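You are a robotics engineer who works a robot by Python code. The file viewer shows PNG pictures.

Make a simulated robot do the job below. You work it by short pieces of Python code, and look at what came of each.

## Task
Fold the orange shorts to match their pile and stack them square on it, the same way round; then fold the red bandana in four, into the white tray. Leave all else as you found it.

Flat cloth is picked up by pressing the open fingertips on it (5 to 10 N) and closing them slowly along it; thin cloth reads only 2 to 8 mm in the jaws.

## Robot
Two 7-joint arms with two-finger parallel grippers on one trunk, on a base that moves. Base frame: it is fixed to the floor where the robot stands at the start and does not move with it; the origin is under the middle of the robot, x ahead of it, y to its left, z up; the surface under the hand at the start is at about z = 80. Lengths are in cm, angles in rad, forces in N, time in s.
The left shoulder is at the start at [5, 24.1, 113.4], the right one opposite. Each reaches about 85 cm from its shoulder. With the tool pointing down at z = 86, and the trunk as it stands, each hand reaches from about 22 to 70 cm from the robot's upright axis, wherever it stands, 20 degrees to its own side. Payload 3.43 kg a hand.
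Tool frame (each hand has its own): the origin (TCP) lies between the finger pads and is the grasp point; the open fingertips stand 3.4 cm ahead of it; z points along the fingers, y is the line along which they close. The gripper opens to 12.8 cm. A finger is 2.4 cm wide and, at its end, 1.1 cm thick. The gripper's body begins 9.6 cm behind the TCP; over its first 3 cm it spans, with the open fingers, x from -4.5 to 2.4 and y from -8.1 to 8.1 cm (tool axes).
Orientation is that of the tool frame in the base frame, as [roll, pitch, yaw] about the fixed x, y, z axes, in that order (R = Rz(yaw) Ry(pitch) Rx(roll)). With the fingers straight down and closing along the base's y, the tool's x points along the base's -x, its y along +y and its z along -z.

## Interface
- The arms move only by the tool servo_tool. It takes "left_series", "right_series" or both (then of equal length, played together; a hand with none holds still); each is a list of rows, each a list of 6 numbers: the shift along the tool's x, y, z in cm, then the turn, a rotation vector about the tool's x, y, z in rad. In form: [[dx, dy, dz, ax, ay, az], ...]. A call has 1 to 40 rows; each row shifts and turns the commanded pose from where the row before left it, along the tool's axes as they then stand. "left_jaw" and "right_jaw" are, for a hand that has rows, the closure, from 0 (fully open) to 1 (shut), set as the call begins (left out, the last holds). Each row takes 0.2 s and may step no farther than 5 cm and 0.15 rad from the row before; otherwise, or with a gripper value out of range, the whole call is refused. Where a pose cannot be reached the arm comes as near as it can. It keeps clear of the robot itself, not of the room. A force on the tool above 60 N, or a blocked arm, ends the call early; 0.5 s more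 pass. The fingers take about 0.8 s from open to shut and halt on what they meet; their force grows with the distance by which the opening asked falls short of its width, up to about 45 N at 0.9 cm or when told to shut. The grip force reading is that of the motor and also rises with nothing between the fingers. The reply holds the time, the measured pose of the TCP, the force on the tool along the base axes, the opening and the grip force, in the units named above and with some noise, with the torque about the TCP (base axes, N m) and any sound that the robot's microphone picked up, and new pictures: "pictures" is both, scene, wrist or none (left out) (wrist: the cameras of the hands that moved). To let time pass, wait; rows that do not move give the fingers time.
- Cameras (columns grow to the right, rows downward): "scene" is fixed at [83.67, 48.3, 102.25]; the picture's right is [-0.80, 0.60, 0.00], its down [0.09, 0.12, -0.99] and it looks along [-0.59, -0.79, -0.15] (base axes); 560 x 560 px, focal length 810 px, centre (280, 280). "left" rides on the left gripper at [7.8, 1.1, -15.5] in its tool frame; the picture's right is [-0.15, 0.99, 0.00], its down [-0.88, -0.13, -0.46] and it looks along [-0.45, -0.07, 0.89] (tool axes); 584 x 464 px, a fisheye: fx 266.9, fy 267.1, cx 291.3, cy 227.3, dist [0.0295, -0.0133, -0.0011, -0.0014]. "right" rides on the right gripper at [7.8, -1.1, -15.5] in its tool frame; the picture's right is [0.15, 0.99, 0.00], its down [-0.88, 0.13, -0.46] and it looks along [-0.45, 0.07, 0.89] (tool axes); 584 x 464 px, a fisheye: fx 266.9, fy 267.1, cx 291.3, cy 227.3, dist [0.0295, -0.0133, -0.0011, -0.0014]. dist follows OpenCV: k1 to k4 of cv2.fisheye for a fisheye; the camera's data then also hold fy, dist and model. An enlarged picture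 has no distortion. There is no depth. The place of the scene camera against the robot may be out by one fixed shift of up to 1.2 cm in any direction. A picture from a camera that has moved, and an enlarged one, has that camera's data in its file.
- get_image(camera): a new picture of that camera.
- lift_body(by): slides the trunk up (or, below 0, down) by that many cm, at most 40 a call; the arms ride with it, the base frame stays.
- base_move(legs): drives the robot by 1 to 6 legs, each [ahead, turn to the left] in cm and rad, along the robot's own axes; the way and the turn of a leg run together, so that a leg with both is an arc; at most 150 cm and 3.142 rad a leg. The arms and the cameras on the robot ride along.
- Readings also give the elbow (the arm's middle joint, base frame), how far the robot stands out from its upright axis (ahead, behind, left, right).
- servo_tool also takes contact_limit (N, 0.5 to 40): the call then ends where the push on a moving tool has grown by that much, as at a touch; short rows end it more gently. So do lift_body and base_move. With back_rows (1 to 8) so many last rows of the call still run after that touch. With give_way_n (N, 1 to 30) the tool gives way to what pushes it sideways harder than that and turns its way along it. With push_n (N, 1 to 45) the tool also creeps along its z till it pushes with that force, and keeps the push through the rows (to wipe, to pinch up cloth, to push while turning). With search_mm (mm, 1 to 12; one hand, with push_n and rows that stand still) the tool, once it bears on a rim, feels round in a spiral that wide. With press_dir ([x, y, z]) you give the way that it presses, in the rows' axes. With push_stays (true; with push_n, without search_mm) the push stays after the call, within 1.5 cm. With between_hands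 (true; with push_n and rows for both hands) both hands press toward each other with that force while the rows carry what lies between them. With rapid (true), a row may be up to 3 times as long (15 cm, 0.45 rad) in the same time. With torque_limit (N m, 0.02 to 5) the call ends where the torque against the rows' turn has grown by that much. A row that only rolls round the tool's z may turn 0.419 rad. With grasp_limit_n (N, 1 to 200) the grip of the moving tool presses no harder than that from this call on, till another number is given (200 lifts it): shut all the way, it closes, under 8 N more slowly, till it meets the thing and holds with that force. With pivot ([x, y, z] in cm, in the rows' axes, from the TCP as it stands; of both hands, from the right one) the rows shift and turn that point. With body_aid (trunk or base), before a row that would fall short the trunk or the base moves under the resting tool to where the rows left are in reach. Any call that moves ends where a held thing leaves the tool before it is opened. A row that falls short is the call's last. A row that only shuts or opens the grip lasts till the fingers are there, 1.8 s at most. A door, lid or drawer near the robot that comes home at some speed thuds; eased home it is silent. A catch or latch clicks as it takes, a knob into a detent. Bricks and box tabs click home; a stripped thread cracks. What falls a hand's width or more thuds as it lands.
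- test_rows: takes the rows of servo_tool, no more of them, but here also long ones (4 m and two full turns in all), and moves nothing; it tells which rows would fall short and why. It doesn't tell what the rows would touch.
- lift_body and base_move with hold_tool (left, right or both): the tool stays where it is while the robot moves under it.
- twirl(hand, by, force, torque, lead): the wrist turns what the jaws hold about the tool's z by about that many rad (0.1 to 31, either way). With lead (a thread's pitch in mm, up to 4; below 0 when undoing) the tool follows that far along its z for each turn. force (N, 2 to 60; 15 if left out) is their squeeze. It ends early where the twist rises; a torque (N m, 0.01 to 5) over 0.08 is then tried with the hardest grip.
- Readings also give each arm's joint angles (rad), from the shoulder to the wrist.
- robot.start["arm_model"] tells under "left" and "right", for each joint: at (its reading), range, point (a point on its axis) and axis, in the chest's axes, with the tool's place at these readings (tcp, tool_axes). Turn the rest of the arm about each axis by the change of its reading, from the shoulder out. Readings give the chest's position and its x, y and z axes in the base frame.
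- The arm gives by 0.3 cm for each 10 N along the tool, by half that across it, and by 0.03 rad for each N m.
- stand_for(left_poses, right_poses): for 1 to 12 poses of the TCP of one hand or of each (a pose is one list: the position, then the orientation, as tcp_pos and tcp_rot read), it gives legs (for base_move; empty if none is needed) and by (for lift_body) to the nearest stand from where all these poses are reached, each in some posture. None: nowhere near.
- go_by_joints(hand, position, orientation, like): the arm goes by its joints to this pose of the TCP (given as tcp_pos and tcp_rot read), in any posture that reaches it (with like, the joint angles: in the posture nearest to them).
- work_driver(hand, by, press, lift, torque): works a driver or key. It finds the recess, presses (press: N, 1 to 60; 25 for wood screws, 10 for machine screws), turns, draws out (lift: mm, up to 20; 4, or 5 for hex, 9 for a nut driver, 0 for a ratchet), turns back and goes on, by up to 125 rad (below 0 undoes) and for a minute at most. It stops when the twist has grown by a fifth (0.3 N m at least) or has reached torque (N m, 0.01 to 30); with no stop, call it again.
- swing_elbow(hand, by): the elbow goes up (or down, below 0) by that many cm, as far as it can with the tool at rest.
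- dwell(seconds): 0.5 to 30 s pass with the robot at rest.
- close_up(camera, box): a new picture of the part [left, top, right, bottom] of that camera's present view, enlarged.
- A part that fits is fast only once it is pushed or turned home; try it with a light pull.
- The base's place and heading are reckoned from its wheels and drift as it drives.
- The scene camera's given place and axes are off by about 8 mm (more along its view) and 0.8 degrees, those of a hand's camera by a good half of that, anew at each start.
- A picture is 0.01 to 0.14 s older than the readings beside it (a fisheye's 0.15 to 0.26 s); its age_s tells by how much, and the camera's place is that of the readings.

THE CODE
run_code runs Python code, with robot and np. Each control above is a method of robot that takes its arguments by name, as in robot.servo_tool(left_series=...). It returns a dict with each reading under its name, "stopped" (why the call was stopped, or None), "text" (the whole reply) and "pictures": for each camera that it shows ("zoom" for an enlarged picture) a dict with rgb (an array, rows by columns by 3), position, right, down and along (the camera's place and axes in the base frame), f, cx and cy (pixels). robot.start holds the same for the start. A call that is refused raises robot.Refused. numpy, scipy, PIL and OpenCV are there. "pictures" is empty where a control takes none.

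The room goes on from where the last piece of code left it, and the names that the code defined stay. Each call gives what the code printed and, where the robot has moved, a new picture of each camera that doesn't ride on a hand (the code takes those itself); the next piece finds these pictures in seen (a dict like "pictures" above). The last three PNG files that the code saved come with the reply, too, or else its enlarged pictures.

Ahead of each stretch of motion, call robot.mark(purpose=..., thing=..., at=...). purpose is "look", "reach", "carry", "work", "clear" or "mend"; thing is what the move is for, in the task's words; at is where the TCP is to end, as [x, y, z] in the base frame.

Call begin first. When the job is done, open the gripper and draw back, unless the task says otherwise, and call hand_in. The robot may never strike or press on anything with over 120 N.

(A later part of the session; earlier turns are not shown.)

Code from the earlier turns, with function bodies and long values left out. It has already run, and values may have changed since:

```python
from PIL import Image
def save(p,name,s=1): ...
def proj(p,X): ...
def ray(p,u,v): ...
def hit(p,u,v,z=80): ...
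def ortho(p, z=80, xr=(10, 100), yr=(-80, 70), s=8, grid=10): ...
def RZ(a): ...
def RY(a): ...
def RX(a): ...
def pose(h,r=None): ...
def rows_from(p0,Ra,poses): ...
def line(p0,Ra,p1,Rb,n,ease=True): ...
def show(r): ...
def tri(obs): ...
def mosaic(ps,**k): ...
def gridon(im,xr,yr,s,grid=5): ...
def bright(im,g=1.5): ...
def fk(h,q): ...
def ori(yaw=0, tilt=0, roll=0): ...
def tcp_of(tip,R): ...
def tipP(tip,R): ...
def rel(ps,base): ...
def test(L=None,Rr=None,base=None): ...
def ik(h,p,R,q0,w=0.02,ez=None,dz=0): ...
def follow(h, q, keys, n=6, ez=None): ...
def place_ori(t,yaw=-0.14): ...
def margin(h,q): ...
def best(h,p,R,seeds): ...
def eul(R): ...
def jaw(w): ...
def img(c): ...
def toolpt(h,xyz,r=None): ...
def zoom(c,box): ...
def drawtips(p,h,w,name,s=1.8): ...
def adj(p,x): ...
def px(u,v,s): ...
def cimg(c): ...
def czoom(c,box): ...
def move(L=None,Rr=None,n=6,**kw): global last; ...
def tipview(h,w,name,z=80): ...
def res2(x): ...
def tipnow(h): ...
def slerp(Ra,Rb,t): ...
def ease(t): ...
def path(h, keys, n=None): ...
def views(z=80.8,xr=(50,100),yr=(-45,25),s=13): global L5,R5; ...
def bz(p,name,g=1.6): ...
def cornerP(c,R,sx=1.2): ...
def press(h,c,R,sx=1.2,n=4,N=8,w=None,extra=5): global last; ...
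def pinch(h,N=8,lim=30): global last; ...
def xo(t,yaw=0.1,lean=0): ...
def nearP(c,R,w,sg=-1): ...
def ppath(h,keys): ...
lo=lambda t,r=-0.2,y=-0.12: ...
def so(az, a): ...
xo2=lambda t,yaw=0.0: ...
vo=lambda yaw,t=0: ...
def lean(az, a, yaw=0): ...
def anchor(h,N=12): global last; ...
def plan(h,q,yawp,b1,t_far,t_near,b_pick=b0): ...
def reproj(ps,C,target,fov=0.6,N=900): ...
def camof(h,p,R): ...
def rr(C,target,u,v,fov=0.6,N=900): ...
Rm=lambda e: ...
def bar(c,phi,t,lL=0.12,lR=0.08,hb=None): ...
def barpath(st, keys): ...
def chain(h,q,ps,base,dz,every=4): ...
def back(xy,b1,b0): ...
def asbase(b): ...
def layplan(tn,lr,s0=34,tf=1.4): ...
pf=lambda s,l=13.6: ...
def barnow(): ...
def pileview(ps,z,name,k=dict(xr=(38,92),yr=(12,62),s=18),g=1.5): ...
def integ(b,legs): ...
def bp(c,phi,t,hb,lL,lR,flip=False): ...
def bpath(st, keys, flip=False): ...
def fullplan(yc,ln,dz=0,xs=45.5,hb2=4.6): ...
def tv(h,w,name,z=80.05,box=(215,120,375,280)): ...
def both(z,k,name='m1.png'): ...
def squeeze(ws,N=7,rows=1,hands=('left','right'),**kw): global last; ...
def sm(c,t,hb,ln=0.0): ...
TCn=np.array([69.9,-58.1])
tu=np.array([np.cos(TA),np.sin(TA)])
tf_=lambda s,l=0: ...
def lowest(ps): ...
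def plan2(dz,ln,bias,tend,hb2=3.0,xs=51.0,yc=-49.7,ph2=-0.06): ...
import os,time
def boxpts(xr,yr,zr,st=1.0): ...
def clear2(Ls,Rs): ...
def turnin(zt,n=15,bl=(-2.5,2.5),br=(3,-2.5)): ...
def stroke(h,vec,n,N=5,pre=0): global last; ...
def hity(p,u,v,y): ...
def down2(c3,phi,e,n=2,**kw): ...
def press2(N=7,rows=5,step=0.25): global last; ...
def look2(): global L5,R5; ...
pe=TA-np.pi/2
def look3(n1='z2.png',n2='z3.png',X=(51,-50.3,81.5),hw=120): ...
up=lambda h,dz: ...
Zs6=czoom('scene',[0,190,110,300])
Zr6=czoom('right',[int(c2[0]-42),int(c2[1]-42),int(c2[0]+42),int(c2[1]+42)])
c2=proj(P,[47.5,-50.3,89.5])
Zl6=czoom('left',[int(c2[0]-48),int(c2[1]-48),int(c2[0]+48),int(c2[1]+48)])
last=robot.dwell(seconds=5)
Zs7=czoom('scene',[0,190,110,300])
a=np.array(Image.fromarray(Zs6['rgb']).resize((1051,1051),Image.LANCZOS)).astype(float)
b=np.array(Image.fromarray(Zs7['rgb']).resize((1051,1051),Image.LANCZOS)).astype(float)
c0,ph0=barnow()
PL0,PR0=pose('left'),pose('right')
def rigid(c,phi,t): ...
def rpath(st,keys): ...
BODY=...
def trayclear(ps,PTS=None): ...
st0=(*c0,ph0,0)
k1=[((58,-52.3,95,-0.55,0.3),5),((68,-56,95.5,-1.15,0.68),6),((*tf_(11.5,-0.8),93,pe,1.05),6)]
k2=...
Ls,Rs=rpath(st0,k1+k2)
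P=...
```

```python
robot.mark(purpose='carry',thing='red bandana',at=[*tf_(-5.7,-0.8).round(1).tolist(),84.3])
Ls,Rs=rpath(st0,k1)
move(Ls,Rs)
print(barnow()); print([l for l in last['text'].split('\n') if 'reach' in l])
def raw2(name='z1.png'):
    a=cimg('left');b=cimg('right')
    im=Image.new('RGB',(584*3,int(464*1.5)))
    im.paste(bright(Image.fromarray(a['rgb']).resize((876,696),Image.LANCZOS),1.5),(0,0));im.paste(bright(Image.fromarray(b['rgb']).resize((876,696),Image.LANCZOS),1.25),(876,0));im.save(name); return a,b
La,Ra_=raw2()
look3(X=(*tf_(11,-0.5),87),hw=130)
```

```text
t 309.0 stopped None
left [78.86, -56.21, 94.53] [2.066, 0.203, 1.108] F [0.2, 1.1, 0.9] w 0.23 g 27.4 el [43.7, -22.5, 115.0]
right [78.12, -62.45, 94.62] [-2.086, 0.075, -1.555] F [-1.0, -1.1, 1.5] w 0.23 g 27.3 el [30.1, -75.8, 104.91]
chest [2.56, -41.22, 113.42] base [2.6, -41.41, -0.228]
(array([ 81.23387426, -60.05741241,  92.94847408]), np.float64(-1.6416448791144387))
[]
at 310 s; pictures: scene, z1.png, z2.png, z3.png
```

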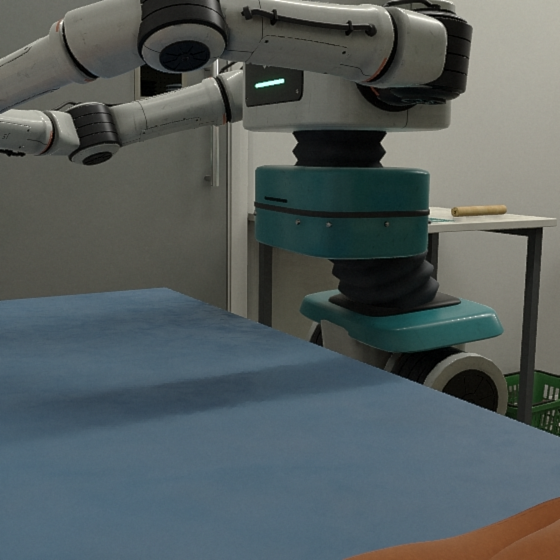

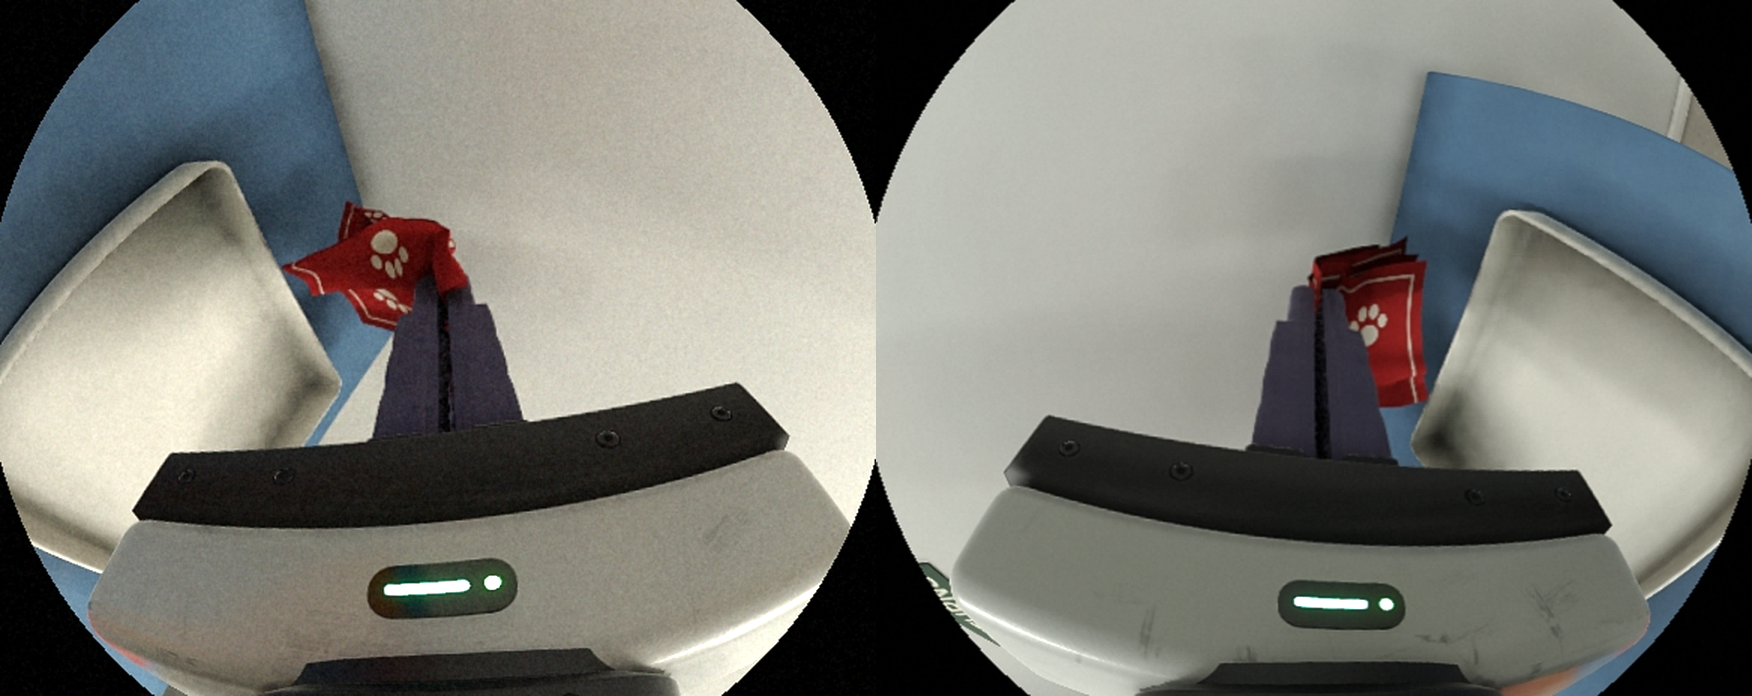

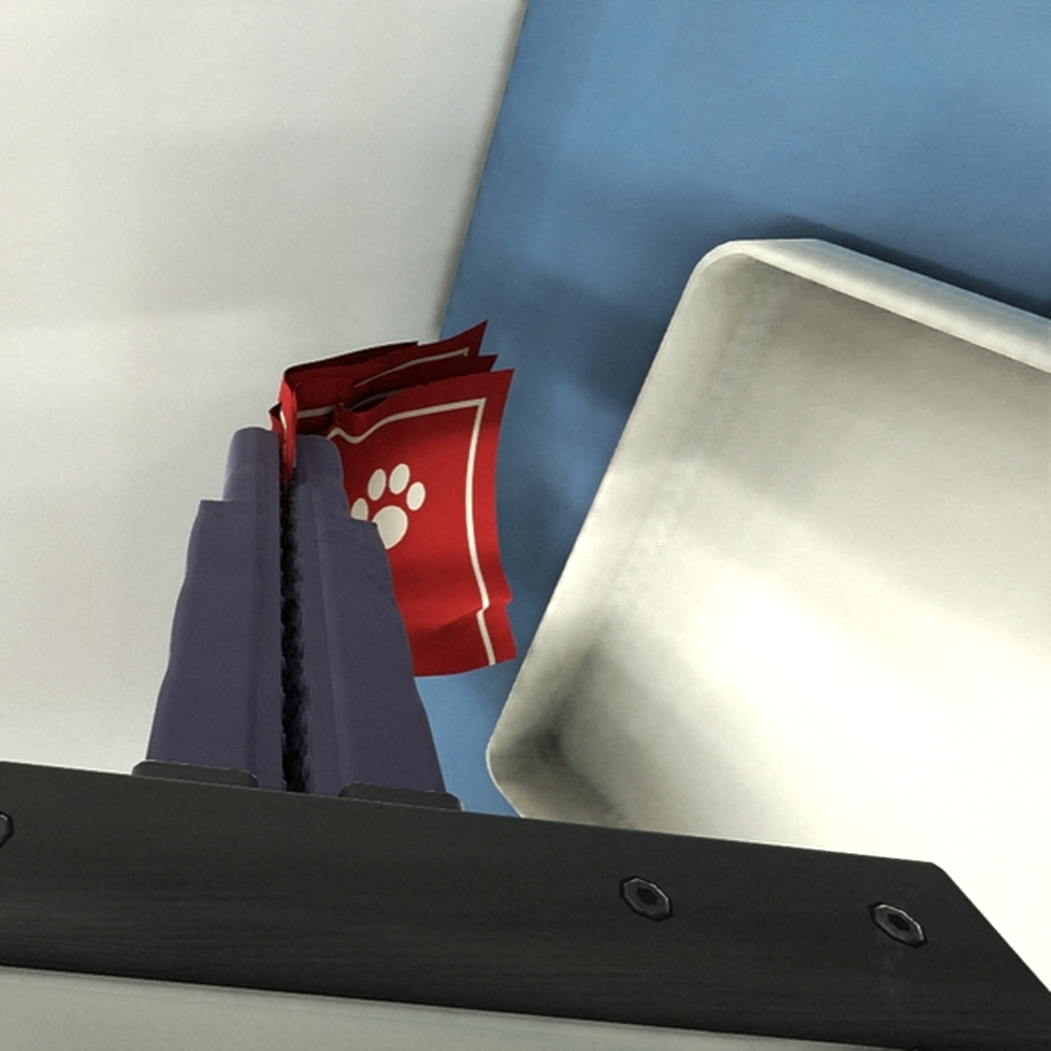

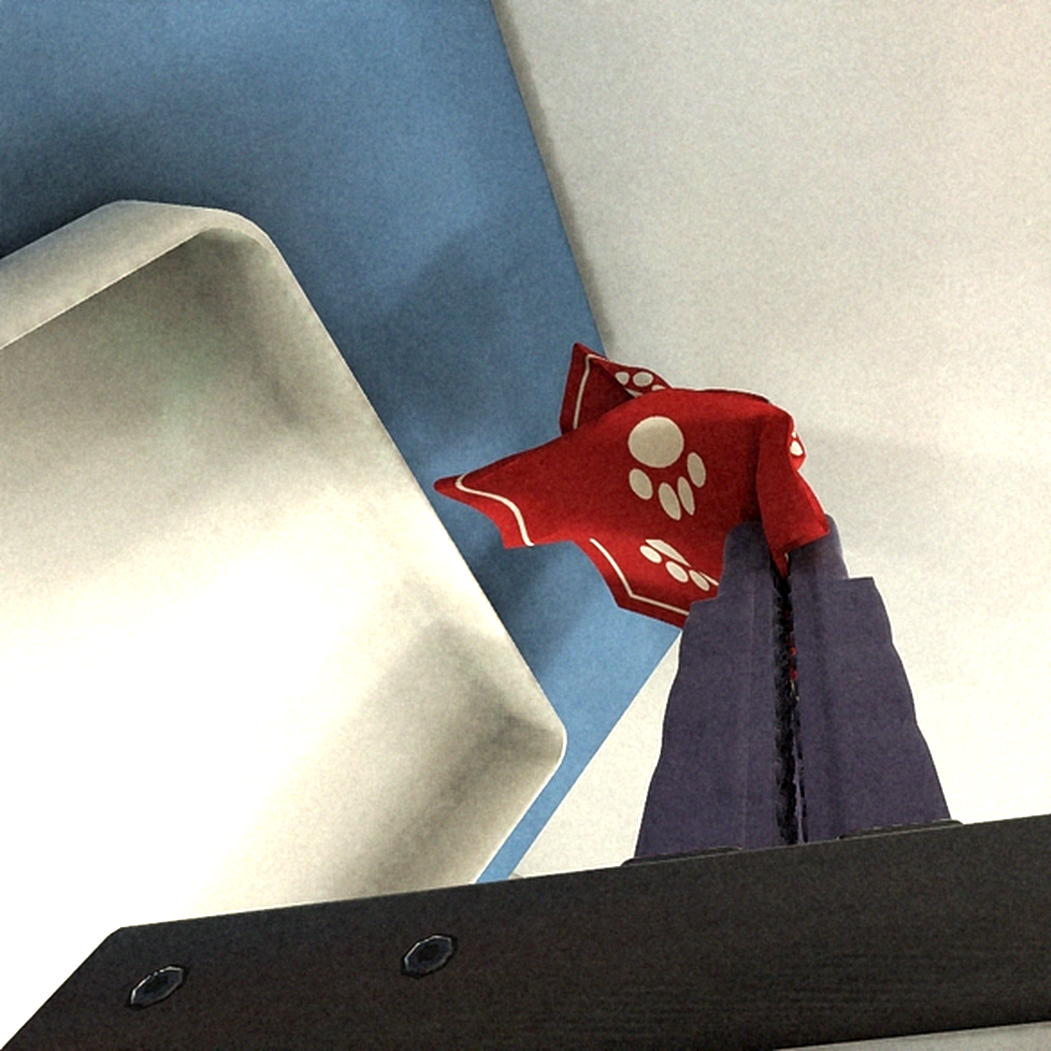

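```python
def look3(n1='z2.png',n2='z3.png',X=(51,-50.3,81.5),hw=120,gl=1.7,gr=1.4):
    global ZRr,ZLl
    P=cimg('right'); c2=proj(P,X); ZRr=czoom('right',[int(c2[0]-hw),int(c2[1]-hw),int(c2[0]+hw),int(c2[1]+hw)]); bz(ZRr,n1,gr)
    P=cimg('left'); c2=proj(P,X); ZLl=czoom('left',[int(c2[0]-hw),int(c2[1]-hw),int(c2[0]+hw),int(c2[1]+hw)]); bz(ZLl,n2,gl)
look3('q1.png','q2.png',X=(*tf_(11,-0.5),87),hw=130)
os.remove('q1.png');os.remove('q2.png')
f_=584/1051
def sl_(X): return np.array([(X[:2]-TCn)@tu,(X[:2]-TCn)@np.array([-tu[1],tu[0]]),X[2]]).round(2)
def T2(l,r):
    X,e=tri([(ZLl,l[0]*f_,l[1]*f_),(ZRr,r[0]*f_,r[1]*f_)]); print(X,sl_(X),e)
T2((437,487),(517,657)); T2((458,482),(493,664)); T2((504,548),(513,600)); T2((688,628),(513,369))
print('tray corners'); T2((255,228),(490,760)); T2((565,742),(712,252))
```

```text
[ 79.2 -55.4  84.6] [ 8.99  3.6  84.6 ] [0.01, 0.01]
[ 79.4 -55.2  85.3] [ 9.17  3.82 85.3 ] [0.02, 0.02]
[ 79.4 -57.7  85.3] [ 9.42  1.33 85.3 ] [0.02, 0.02]
[ 81.8 -64.5  86.6] [12.47 -5.2  86.6 ] [1.02, 1.02]
tray corners
[ 80.1 -49.4  83. ] [ 9.3   9.66 83.  ] [0.06, 0.06]
[ 78.3 -68.1  83.1] [ 9.34 -9.13 83.1 ] [0.01, 0.01]
at 310 s; pictures: 701_zoom.png, 703_zoom.png
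```

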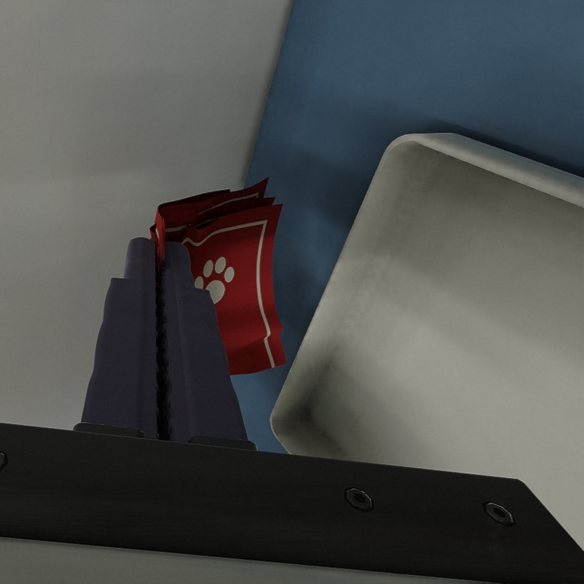

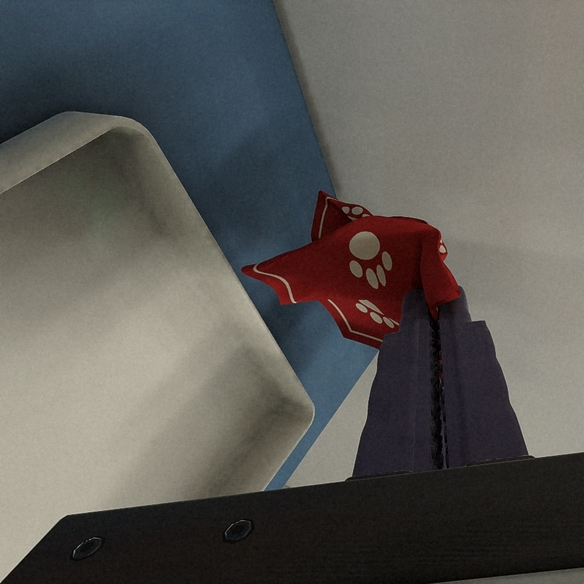

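```python
st1=(*tf_(11.5,-0.8),93,pe,1.05)
k2=[((*tf_(13.2,-0.6),91.8,pe,1.05),1),((*tf_(13.0,-0.6),89.0,pe,1.05),2),((*tf_(8,-0.5),88.2,pe,1.04),3),((*tf_(4,-0.4),86.5,pe,1.0),3)]
k3=[((*tf_(0,-0.4),83.9,pe,0.95),3),((*tf_(-3,-0.4),82.2,pe,0.9),3)]
Ls,Rs=rpath(st1,k2+k3); t=test(Ls,Rs); print(t[:400],trayclear(Ls),trayclear(Rs))
if t.startswith('every'):
    Ls,Rs=rpath(st1,k2); move(Ls,Rs); print(barnow()); print([l for l in last['text'].split('\n') if 'reach' in l])
    look3(X=(*tf_(6,-0.5),83),hw=140)
```

```text
every row is in reach [7.8, 6.4, 5.0, 4.8, 4.6, 4.4, 4.0, 3.6, 3.2, 2.7, 2.8, 3.4, 3.2, 2.8, 2.5] [8.7, 7.4, 6.1, 5.9, 5.7, 5.5, 4.7, 4.3, 3.9, 3.8, 4.1, 4.2, 3.9, 3.6, 3.3]
t 312.4 stopped None
left [71.6, -54.98, 88.24] [2.107, 0.22, 1.131] F [1.2, -0.4, 2.1] w 0.23 g 27.3 el [43.9, -18.1, 111.2]
right [70.76, -61.43, 88.29] [-2.128, 0.077, -1.564] F [0.6, 0.0, 0.9] w 0.23 g 27.0 el [26.1, -79.6, 99.6]
chest [2.56, -41.22, 113.52] base [2.6, -41.41, -0.228]
(array([ 73.86399845, -58.9197401 ,  86.52112171]), np.float64(-1.6637532573549534))
[]
at 312 s; pictures: scene, z2.png, z3.png
```

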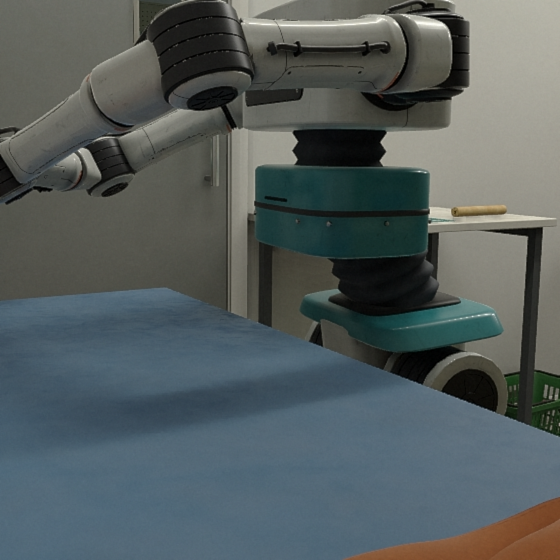

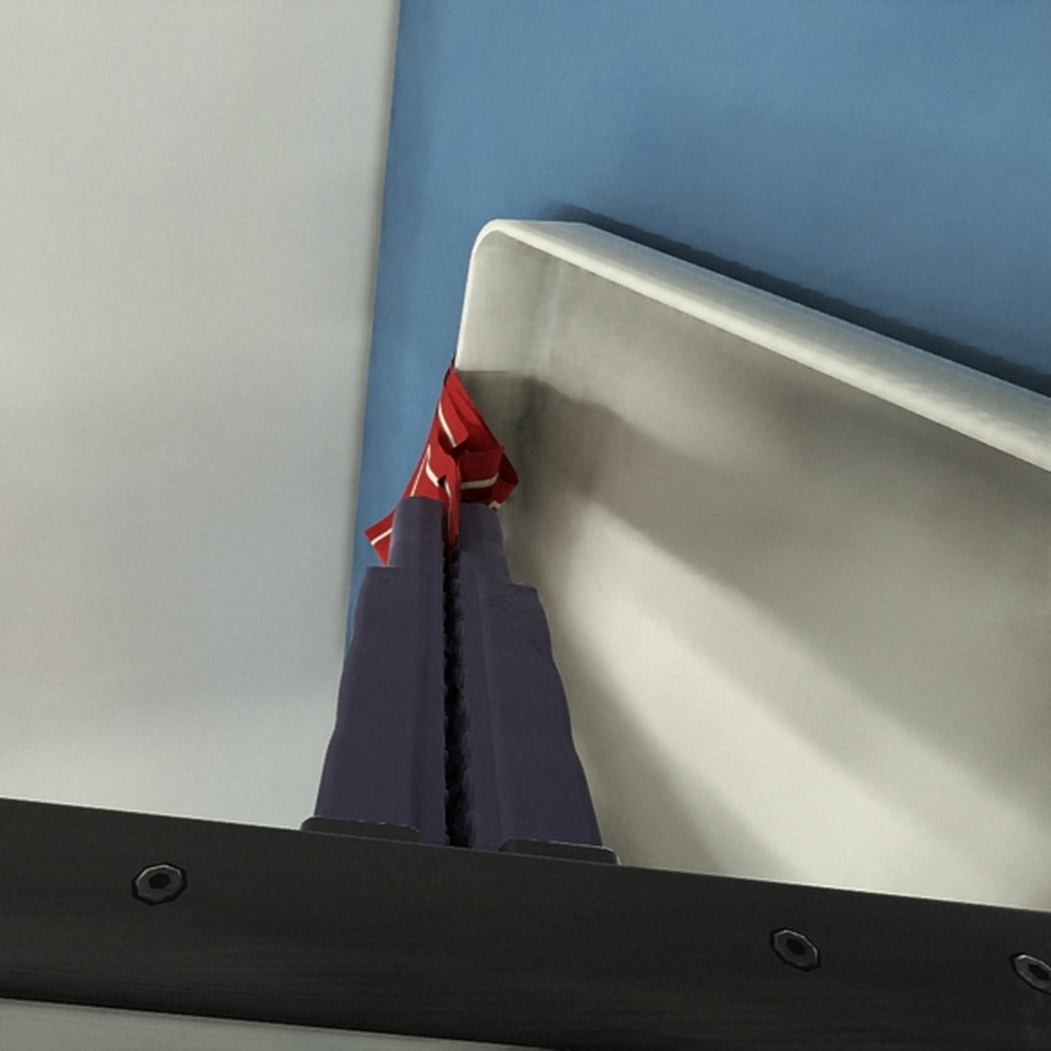

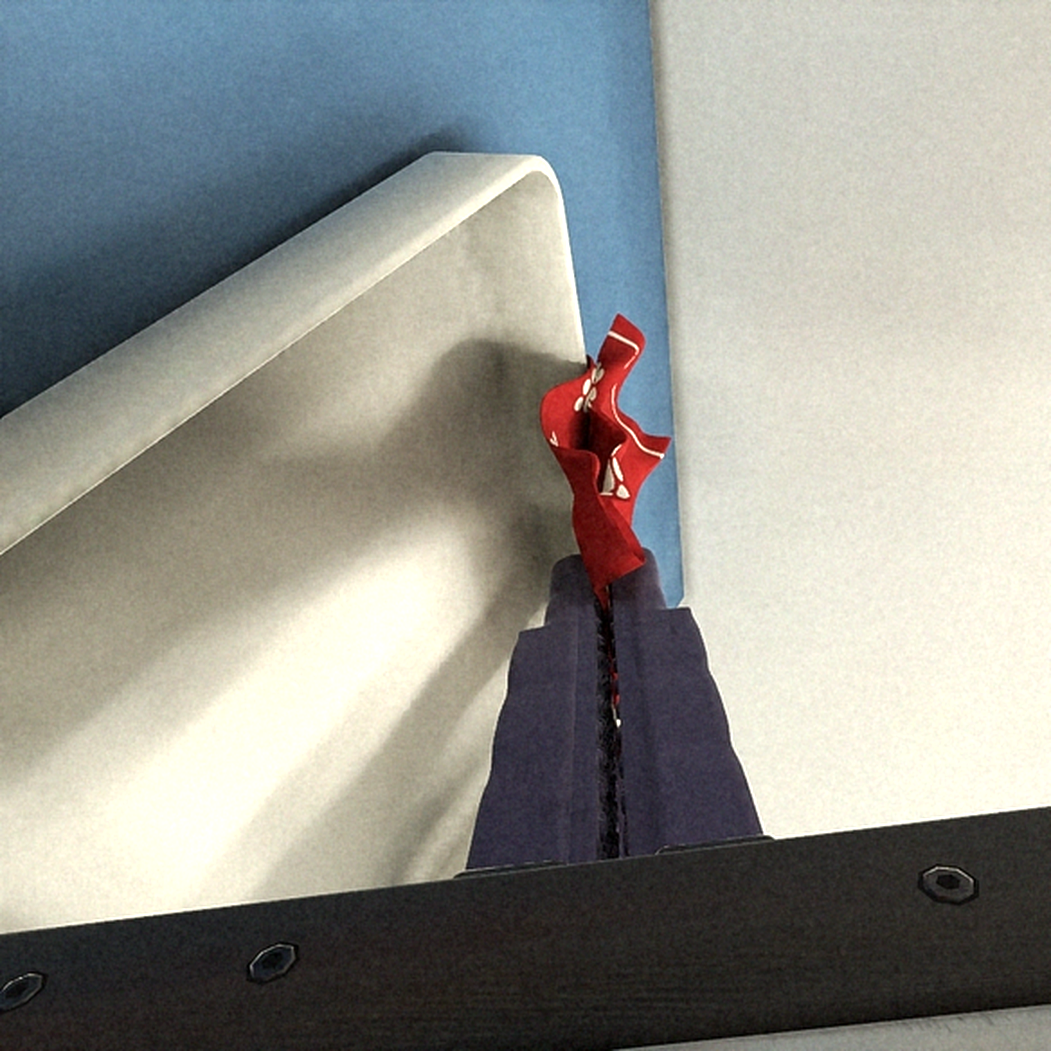

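```python
st2=(*tf_(4,-0.4),86.5,pe,1.0)
k3=[((*tf_(1.3,-0.4),83.9,pe,0.94),3),((*tf_(-1,-0.4),82.6,pe,0.91),2),((*tf_(-3,-0.4),82.1,pe,0.9),2)]
Ls,Rs=rpath(st2,k3); t=test(Ls,Rs); print(t[:400],trayclear(Ls),trayclear(Rs))
if t.startswith('every') and min(trayclear(Ls)+trayclear(Rs))>1.3:
    move(Ls,Rs); print(barnow()); print([l for l in last['text'].split('\n') if 'reach' in l])
    look3(X=(*tf_(1,-0.5),81.5),hw=140)
```

```text
every row is in reach [2.6, 2.3, 2.5, 3.1, 2.8, 2.6, 2.4] [3.6, 3.6, 3.9, 4.0, 3.5, 3.3, 3.2]
t 314.3 stopped None
left [64.75, -54.23, 84.1] [2.208, 0.253, 1.148] F [1.8, -1.0, 1.3] w 0.23 g 27.0 el [43.6, -16.1, 109.5]
right [64.03, -60.72, 84.19] [-2.238, 0.089, -1.567] F [1.6, -0.1, 1.7] w 0.23 g 27.2 el [23.3, -82.3, 98.0]
chest [2.57, -41.22, 113.49] base [2.6, -41.41, -0.228]
(array([ 66.86728012, -58.16795466,  82.11799975]), np.float64(-1.6416450797029025))
[]
at 314 s; pictures: scene, z2.png, z3.png
```

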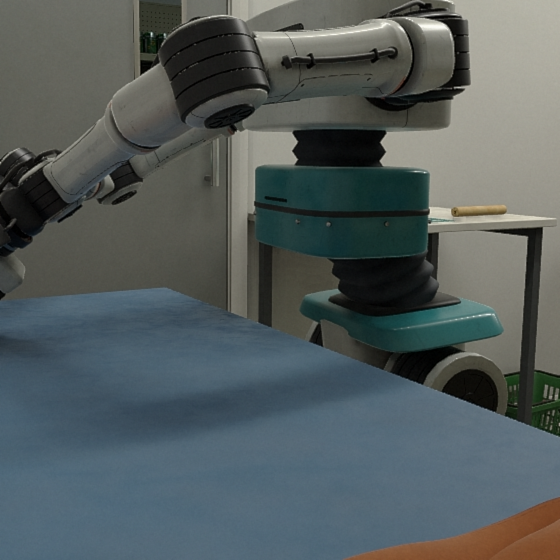

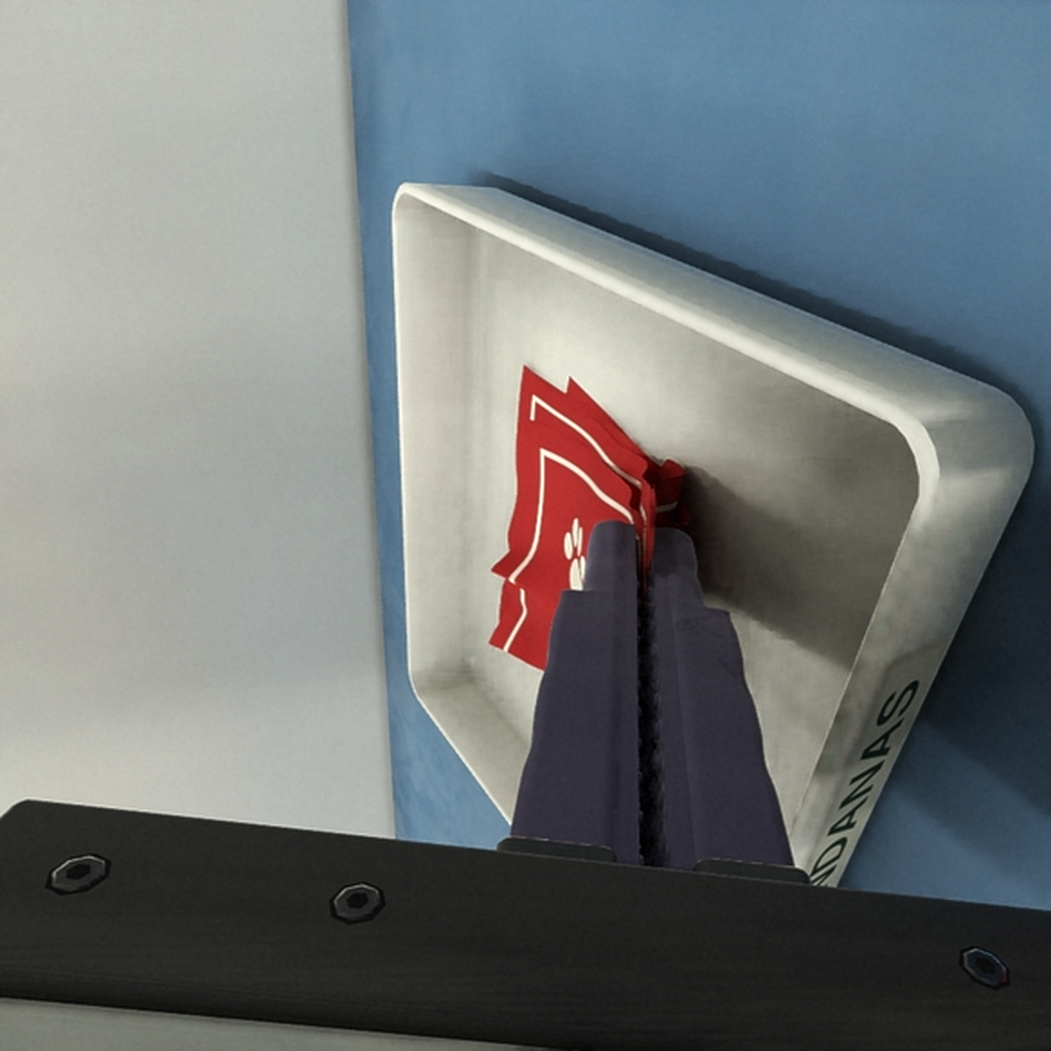

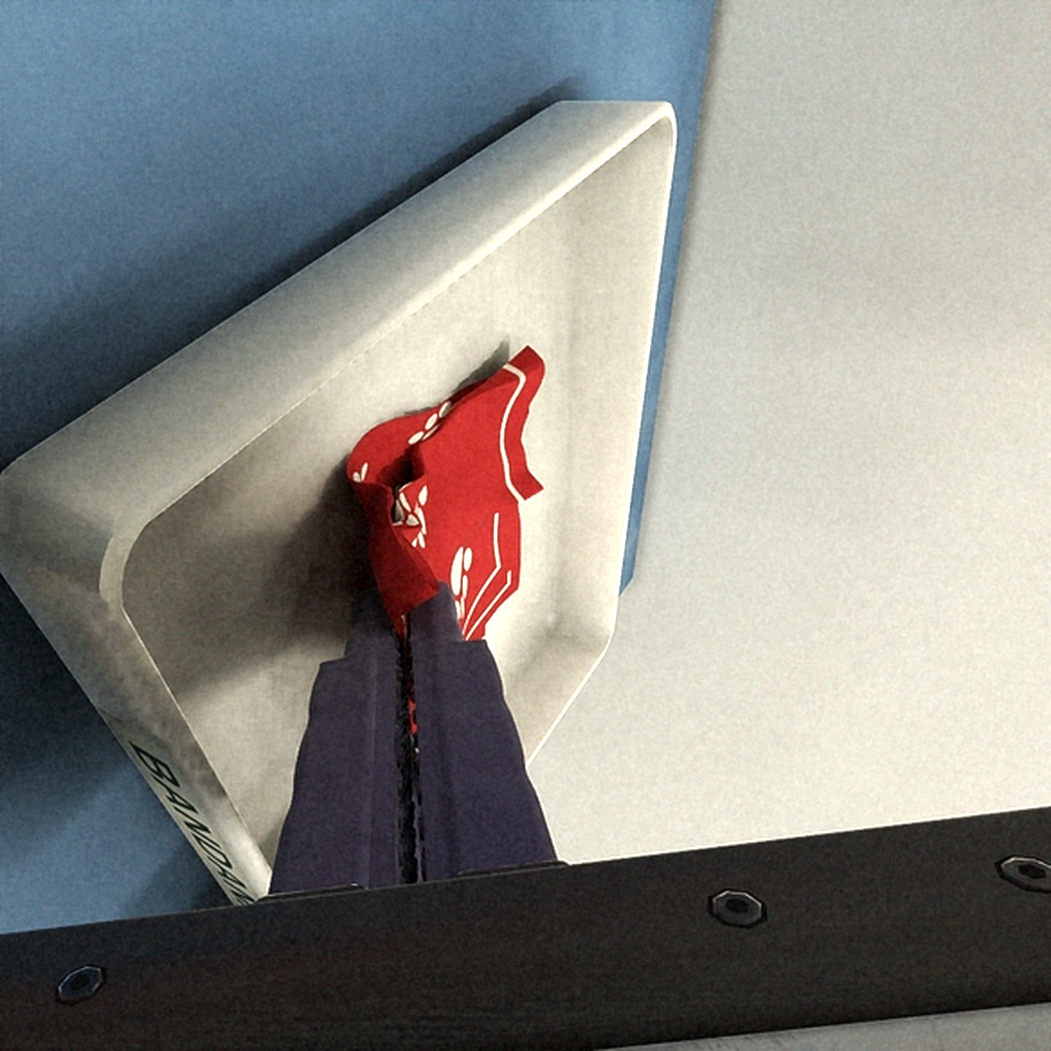

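```python
st3=(*tf_(-3,-0.4),82.1,pe,0.9)
k4=[(st3,2),((*tf_(-5.2,-0.4),83.0,pe,0.9),2),((*tf_(-7.5,-0.4),85.0,pe,0.86),2),((*tf_(-8.5,-0.4),89.0,pe,0.72),2),((*tf_(-8,-0.4),92.5,pe,0.55),2)]
Ls,Rs=rpath(st3,k4); t=test(Ls,Rs)
FING=boxpts((-1.2,1.2),(-2.6,2.6),(-9.6,3.4),0.4)
print(t[:400],trayclear(Ls),trayclear(Rs),trayclear(Ls,FING),trayclear(Rs,FING))
if t.startswith('every'):
    robot.mark(purpose='clear',thing='red bandana',at=[*tf_(-9.8,-0.4).round(1).tolist(),95.4])
    move(Ls,Rs,left_jaw=jaw(1.5),right_jaw=jaw(1.5))
    look3(X=(*tf_(0,0),81),hw=120)
    L5=cimg('left');R5=cimg('right')
    both(80.8,dict(xr=(57,83),yr=(-72,-44),s=30))
```

```text
every row is in reach [2.4, 2.4, 2.9, 3.3, 4.6, 5.8, 8.8, 11.7, 14.6, 17.5] [3.2, 3.2, 3.6, 4.1, 5.4, 6.7, 9.7, 12.7, 15.7, 18.6] [-0.5, -0.5, -0.0, 0.3, 0.4, 0.4, 2.4, 4.5, 6.4, 8.3] [-0.4, -0.4, 0.1, 0.3, 0.4, 0.4, 2.5, 4.6, 6.5, 8.4]
t 316.9 stopped None
left [60.67, -53.83, 95.27] [2.564, 0.347, 1.248] F [1.2, 0.2, 0.3] w 1.53 g 0.0 el [43.1, -14.7, 119.4]
right [59.91, -60.37, 95.41] [-2.588, 0.12, -1.602] F [0.1, -0.8, 0.3] w 1.53 g 0.1 el [27.1, -82.1, 105.1]
chest [2.56, -41.22, 113.45] base [2.6, -41.41, -0.228]
at 317 s; pictures: scene, z2.png, z3.png, m1.png
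```

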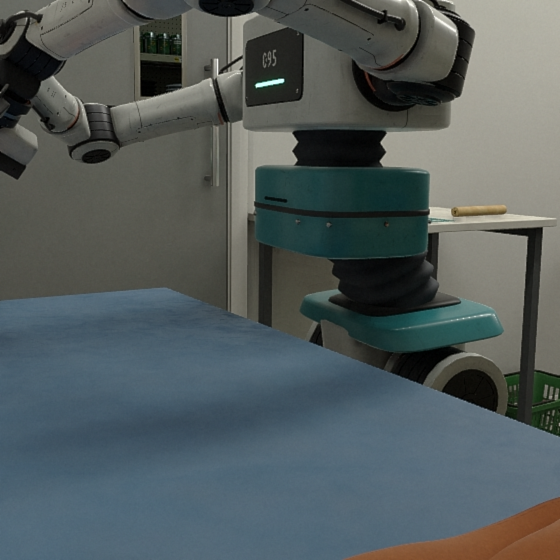

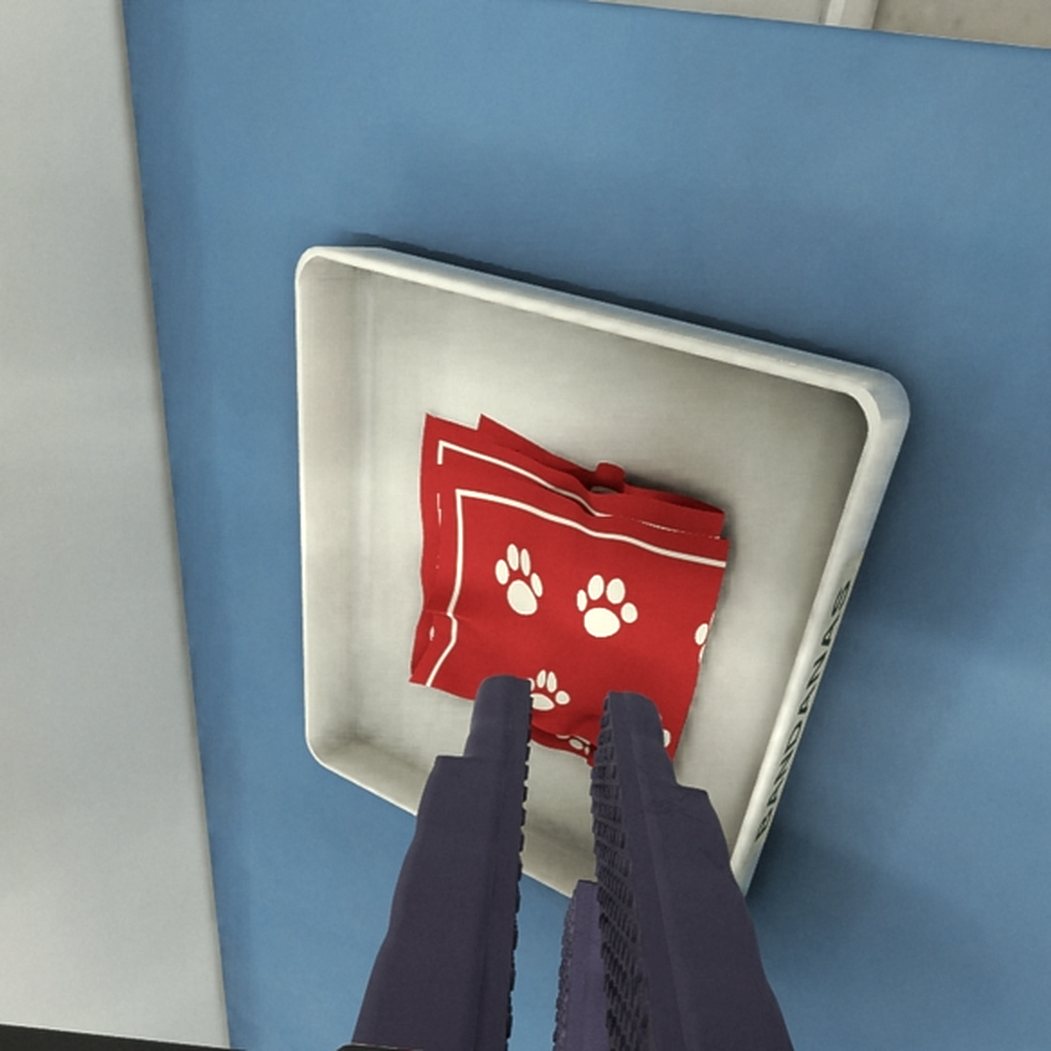

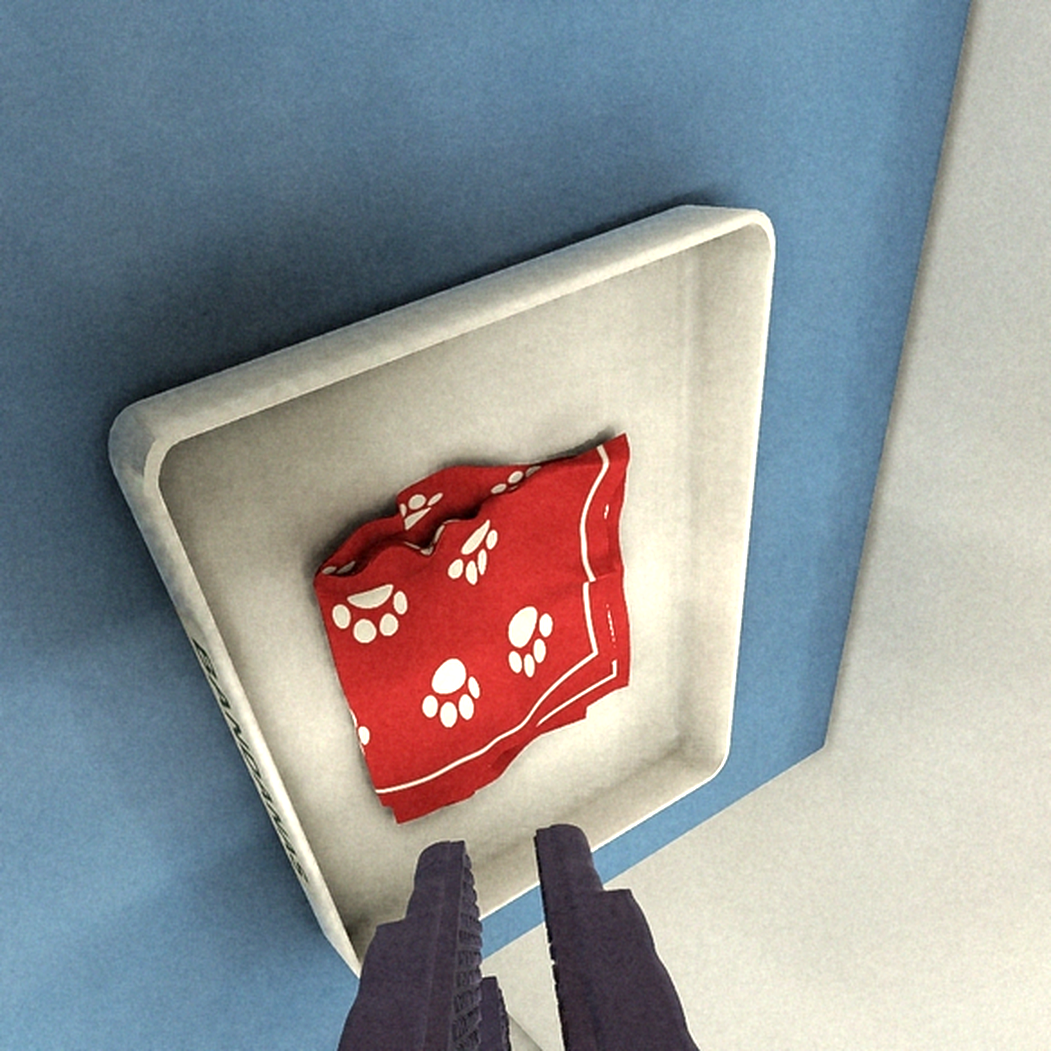

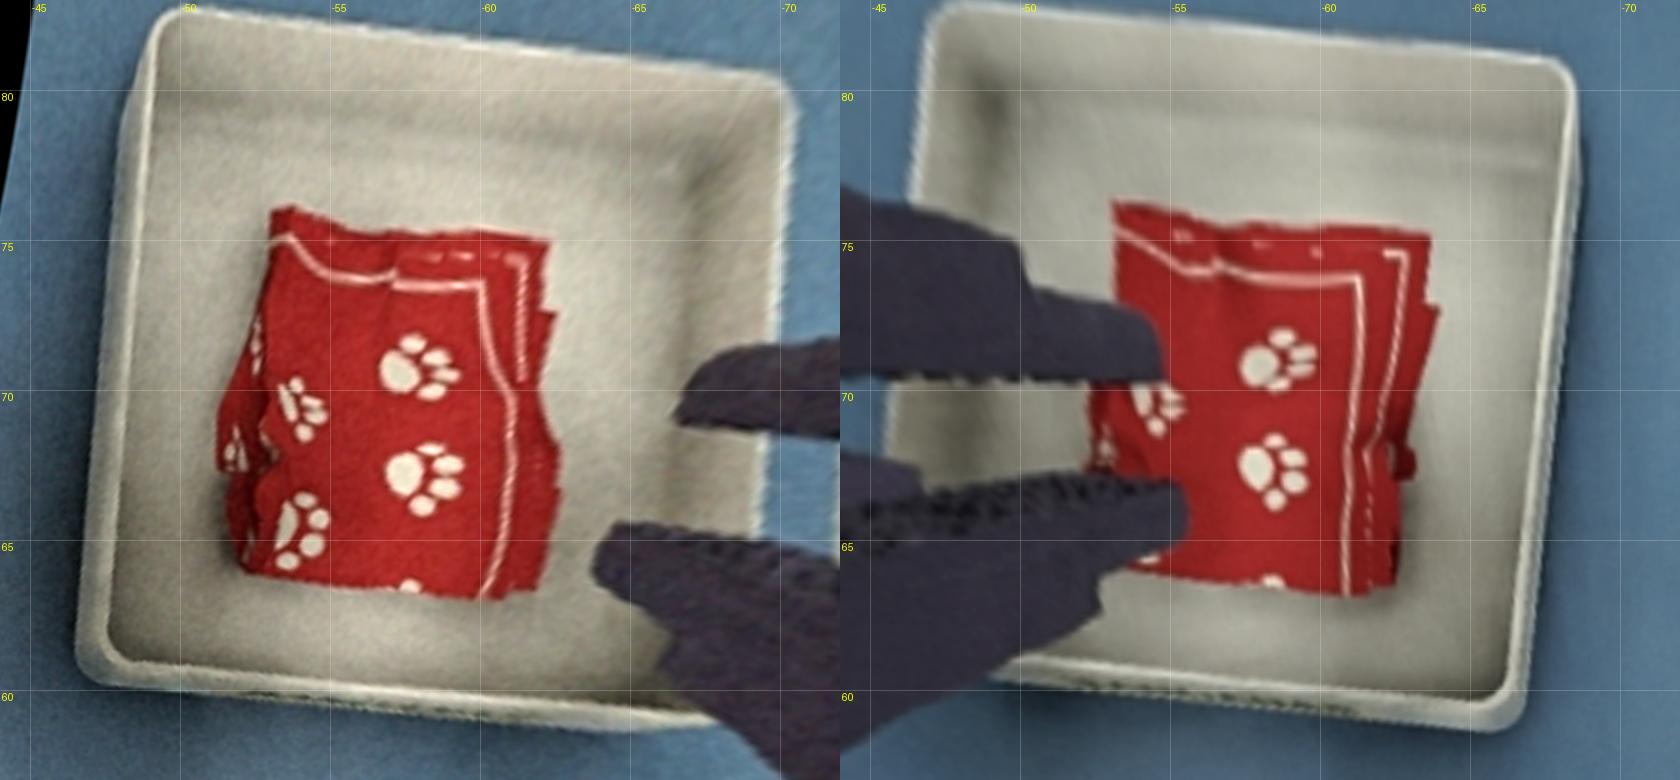

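```python
look3(X=(*tf_(-0.5,0.3),81),hw=62,gl=1.6,gr=1.35)
k=dict(xr=(60,79),yr=(-67,-48),s=45)
a=gridon(bright(mosaic([ZLl],z=80.9,**k),1.5),grid=1,**k); b=gridon(bright(mosaic([ZRr],z=80.9,**k),1.3),grid=1,**k)
im=Image.new('RGB',(a.width*2,a.height));im.paste(a,(0,0));im.paste(b,(a.width,0));im.save('m1.png')
```

```text
at 317 s; pictures: z2.png, z3.png, m1.png
```

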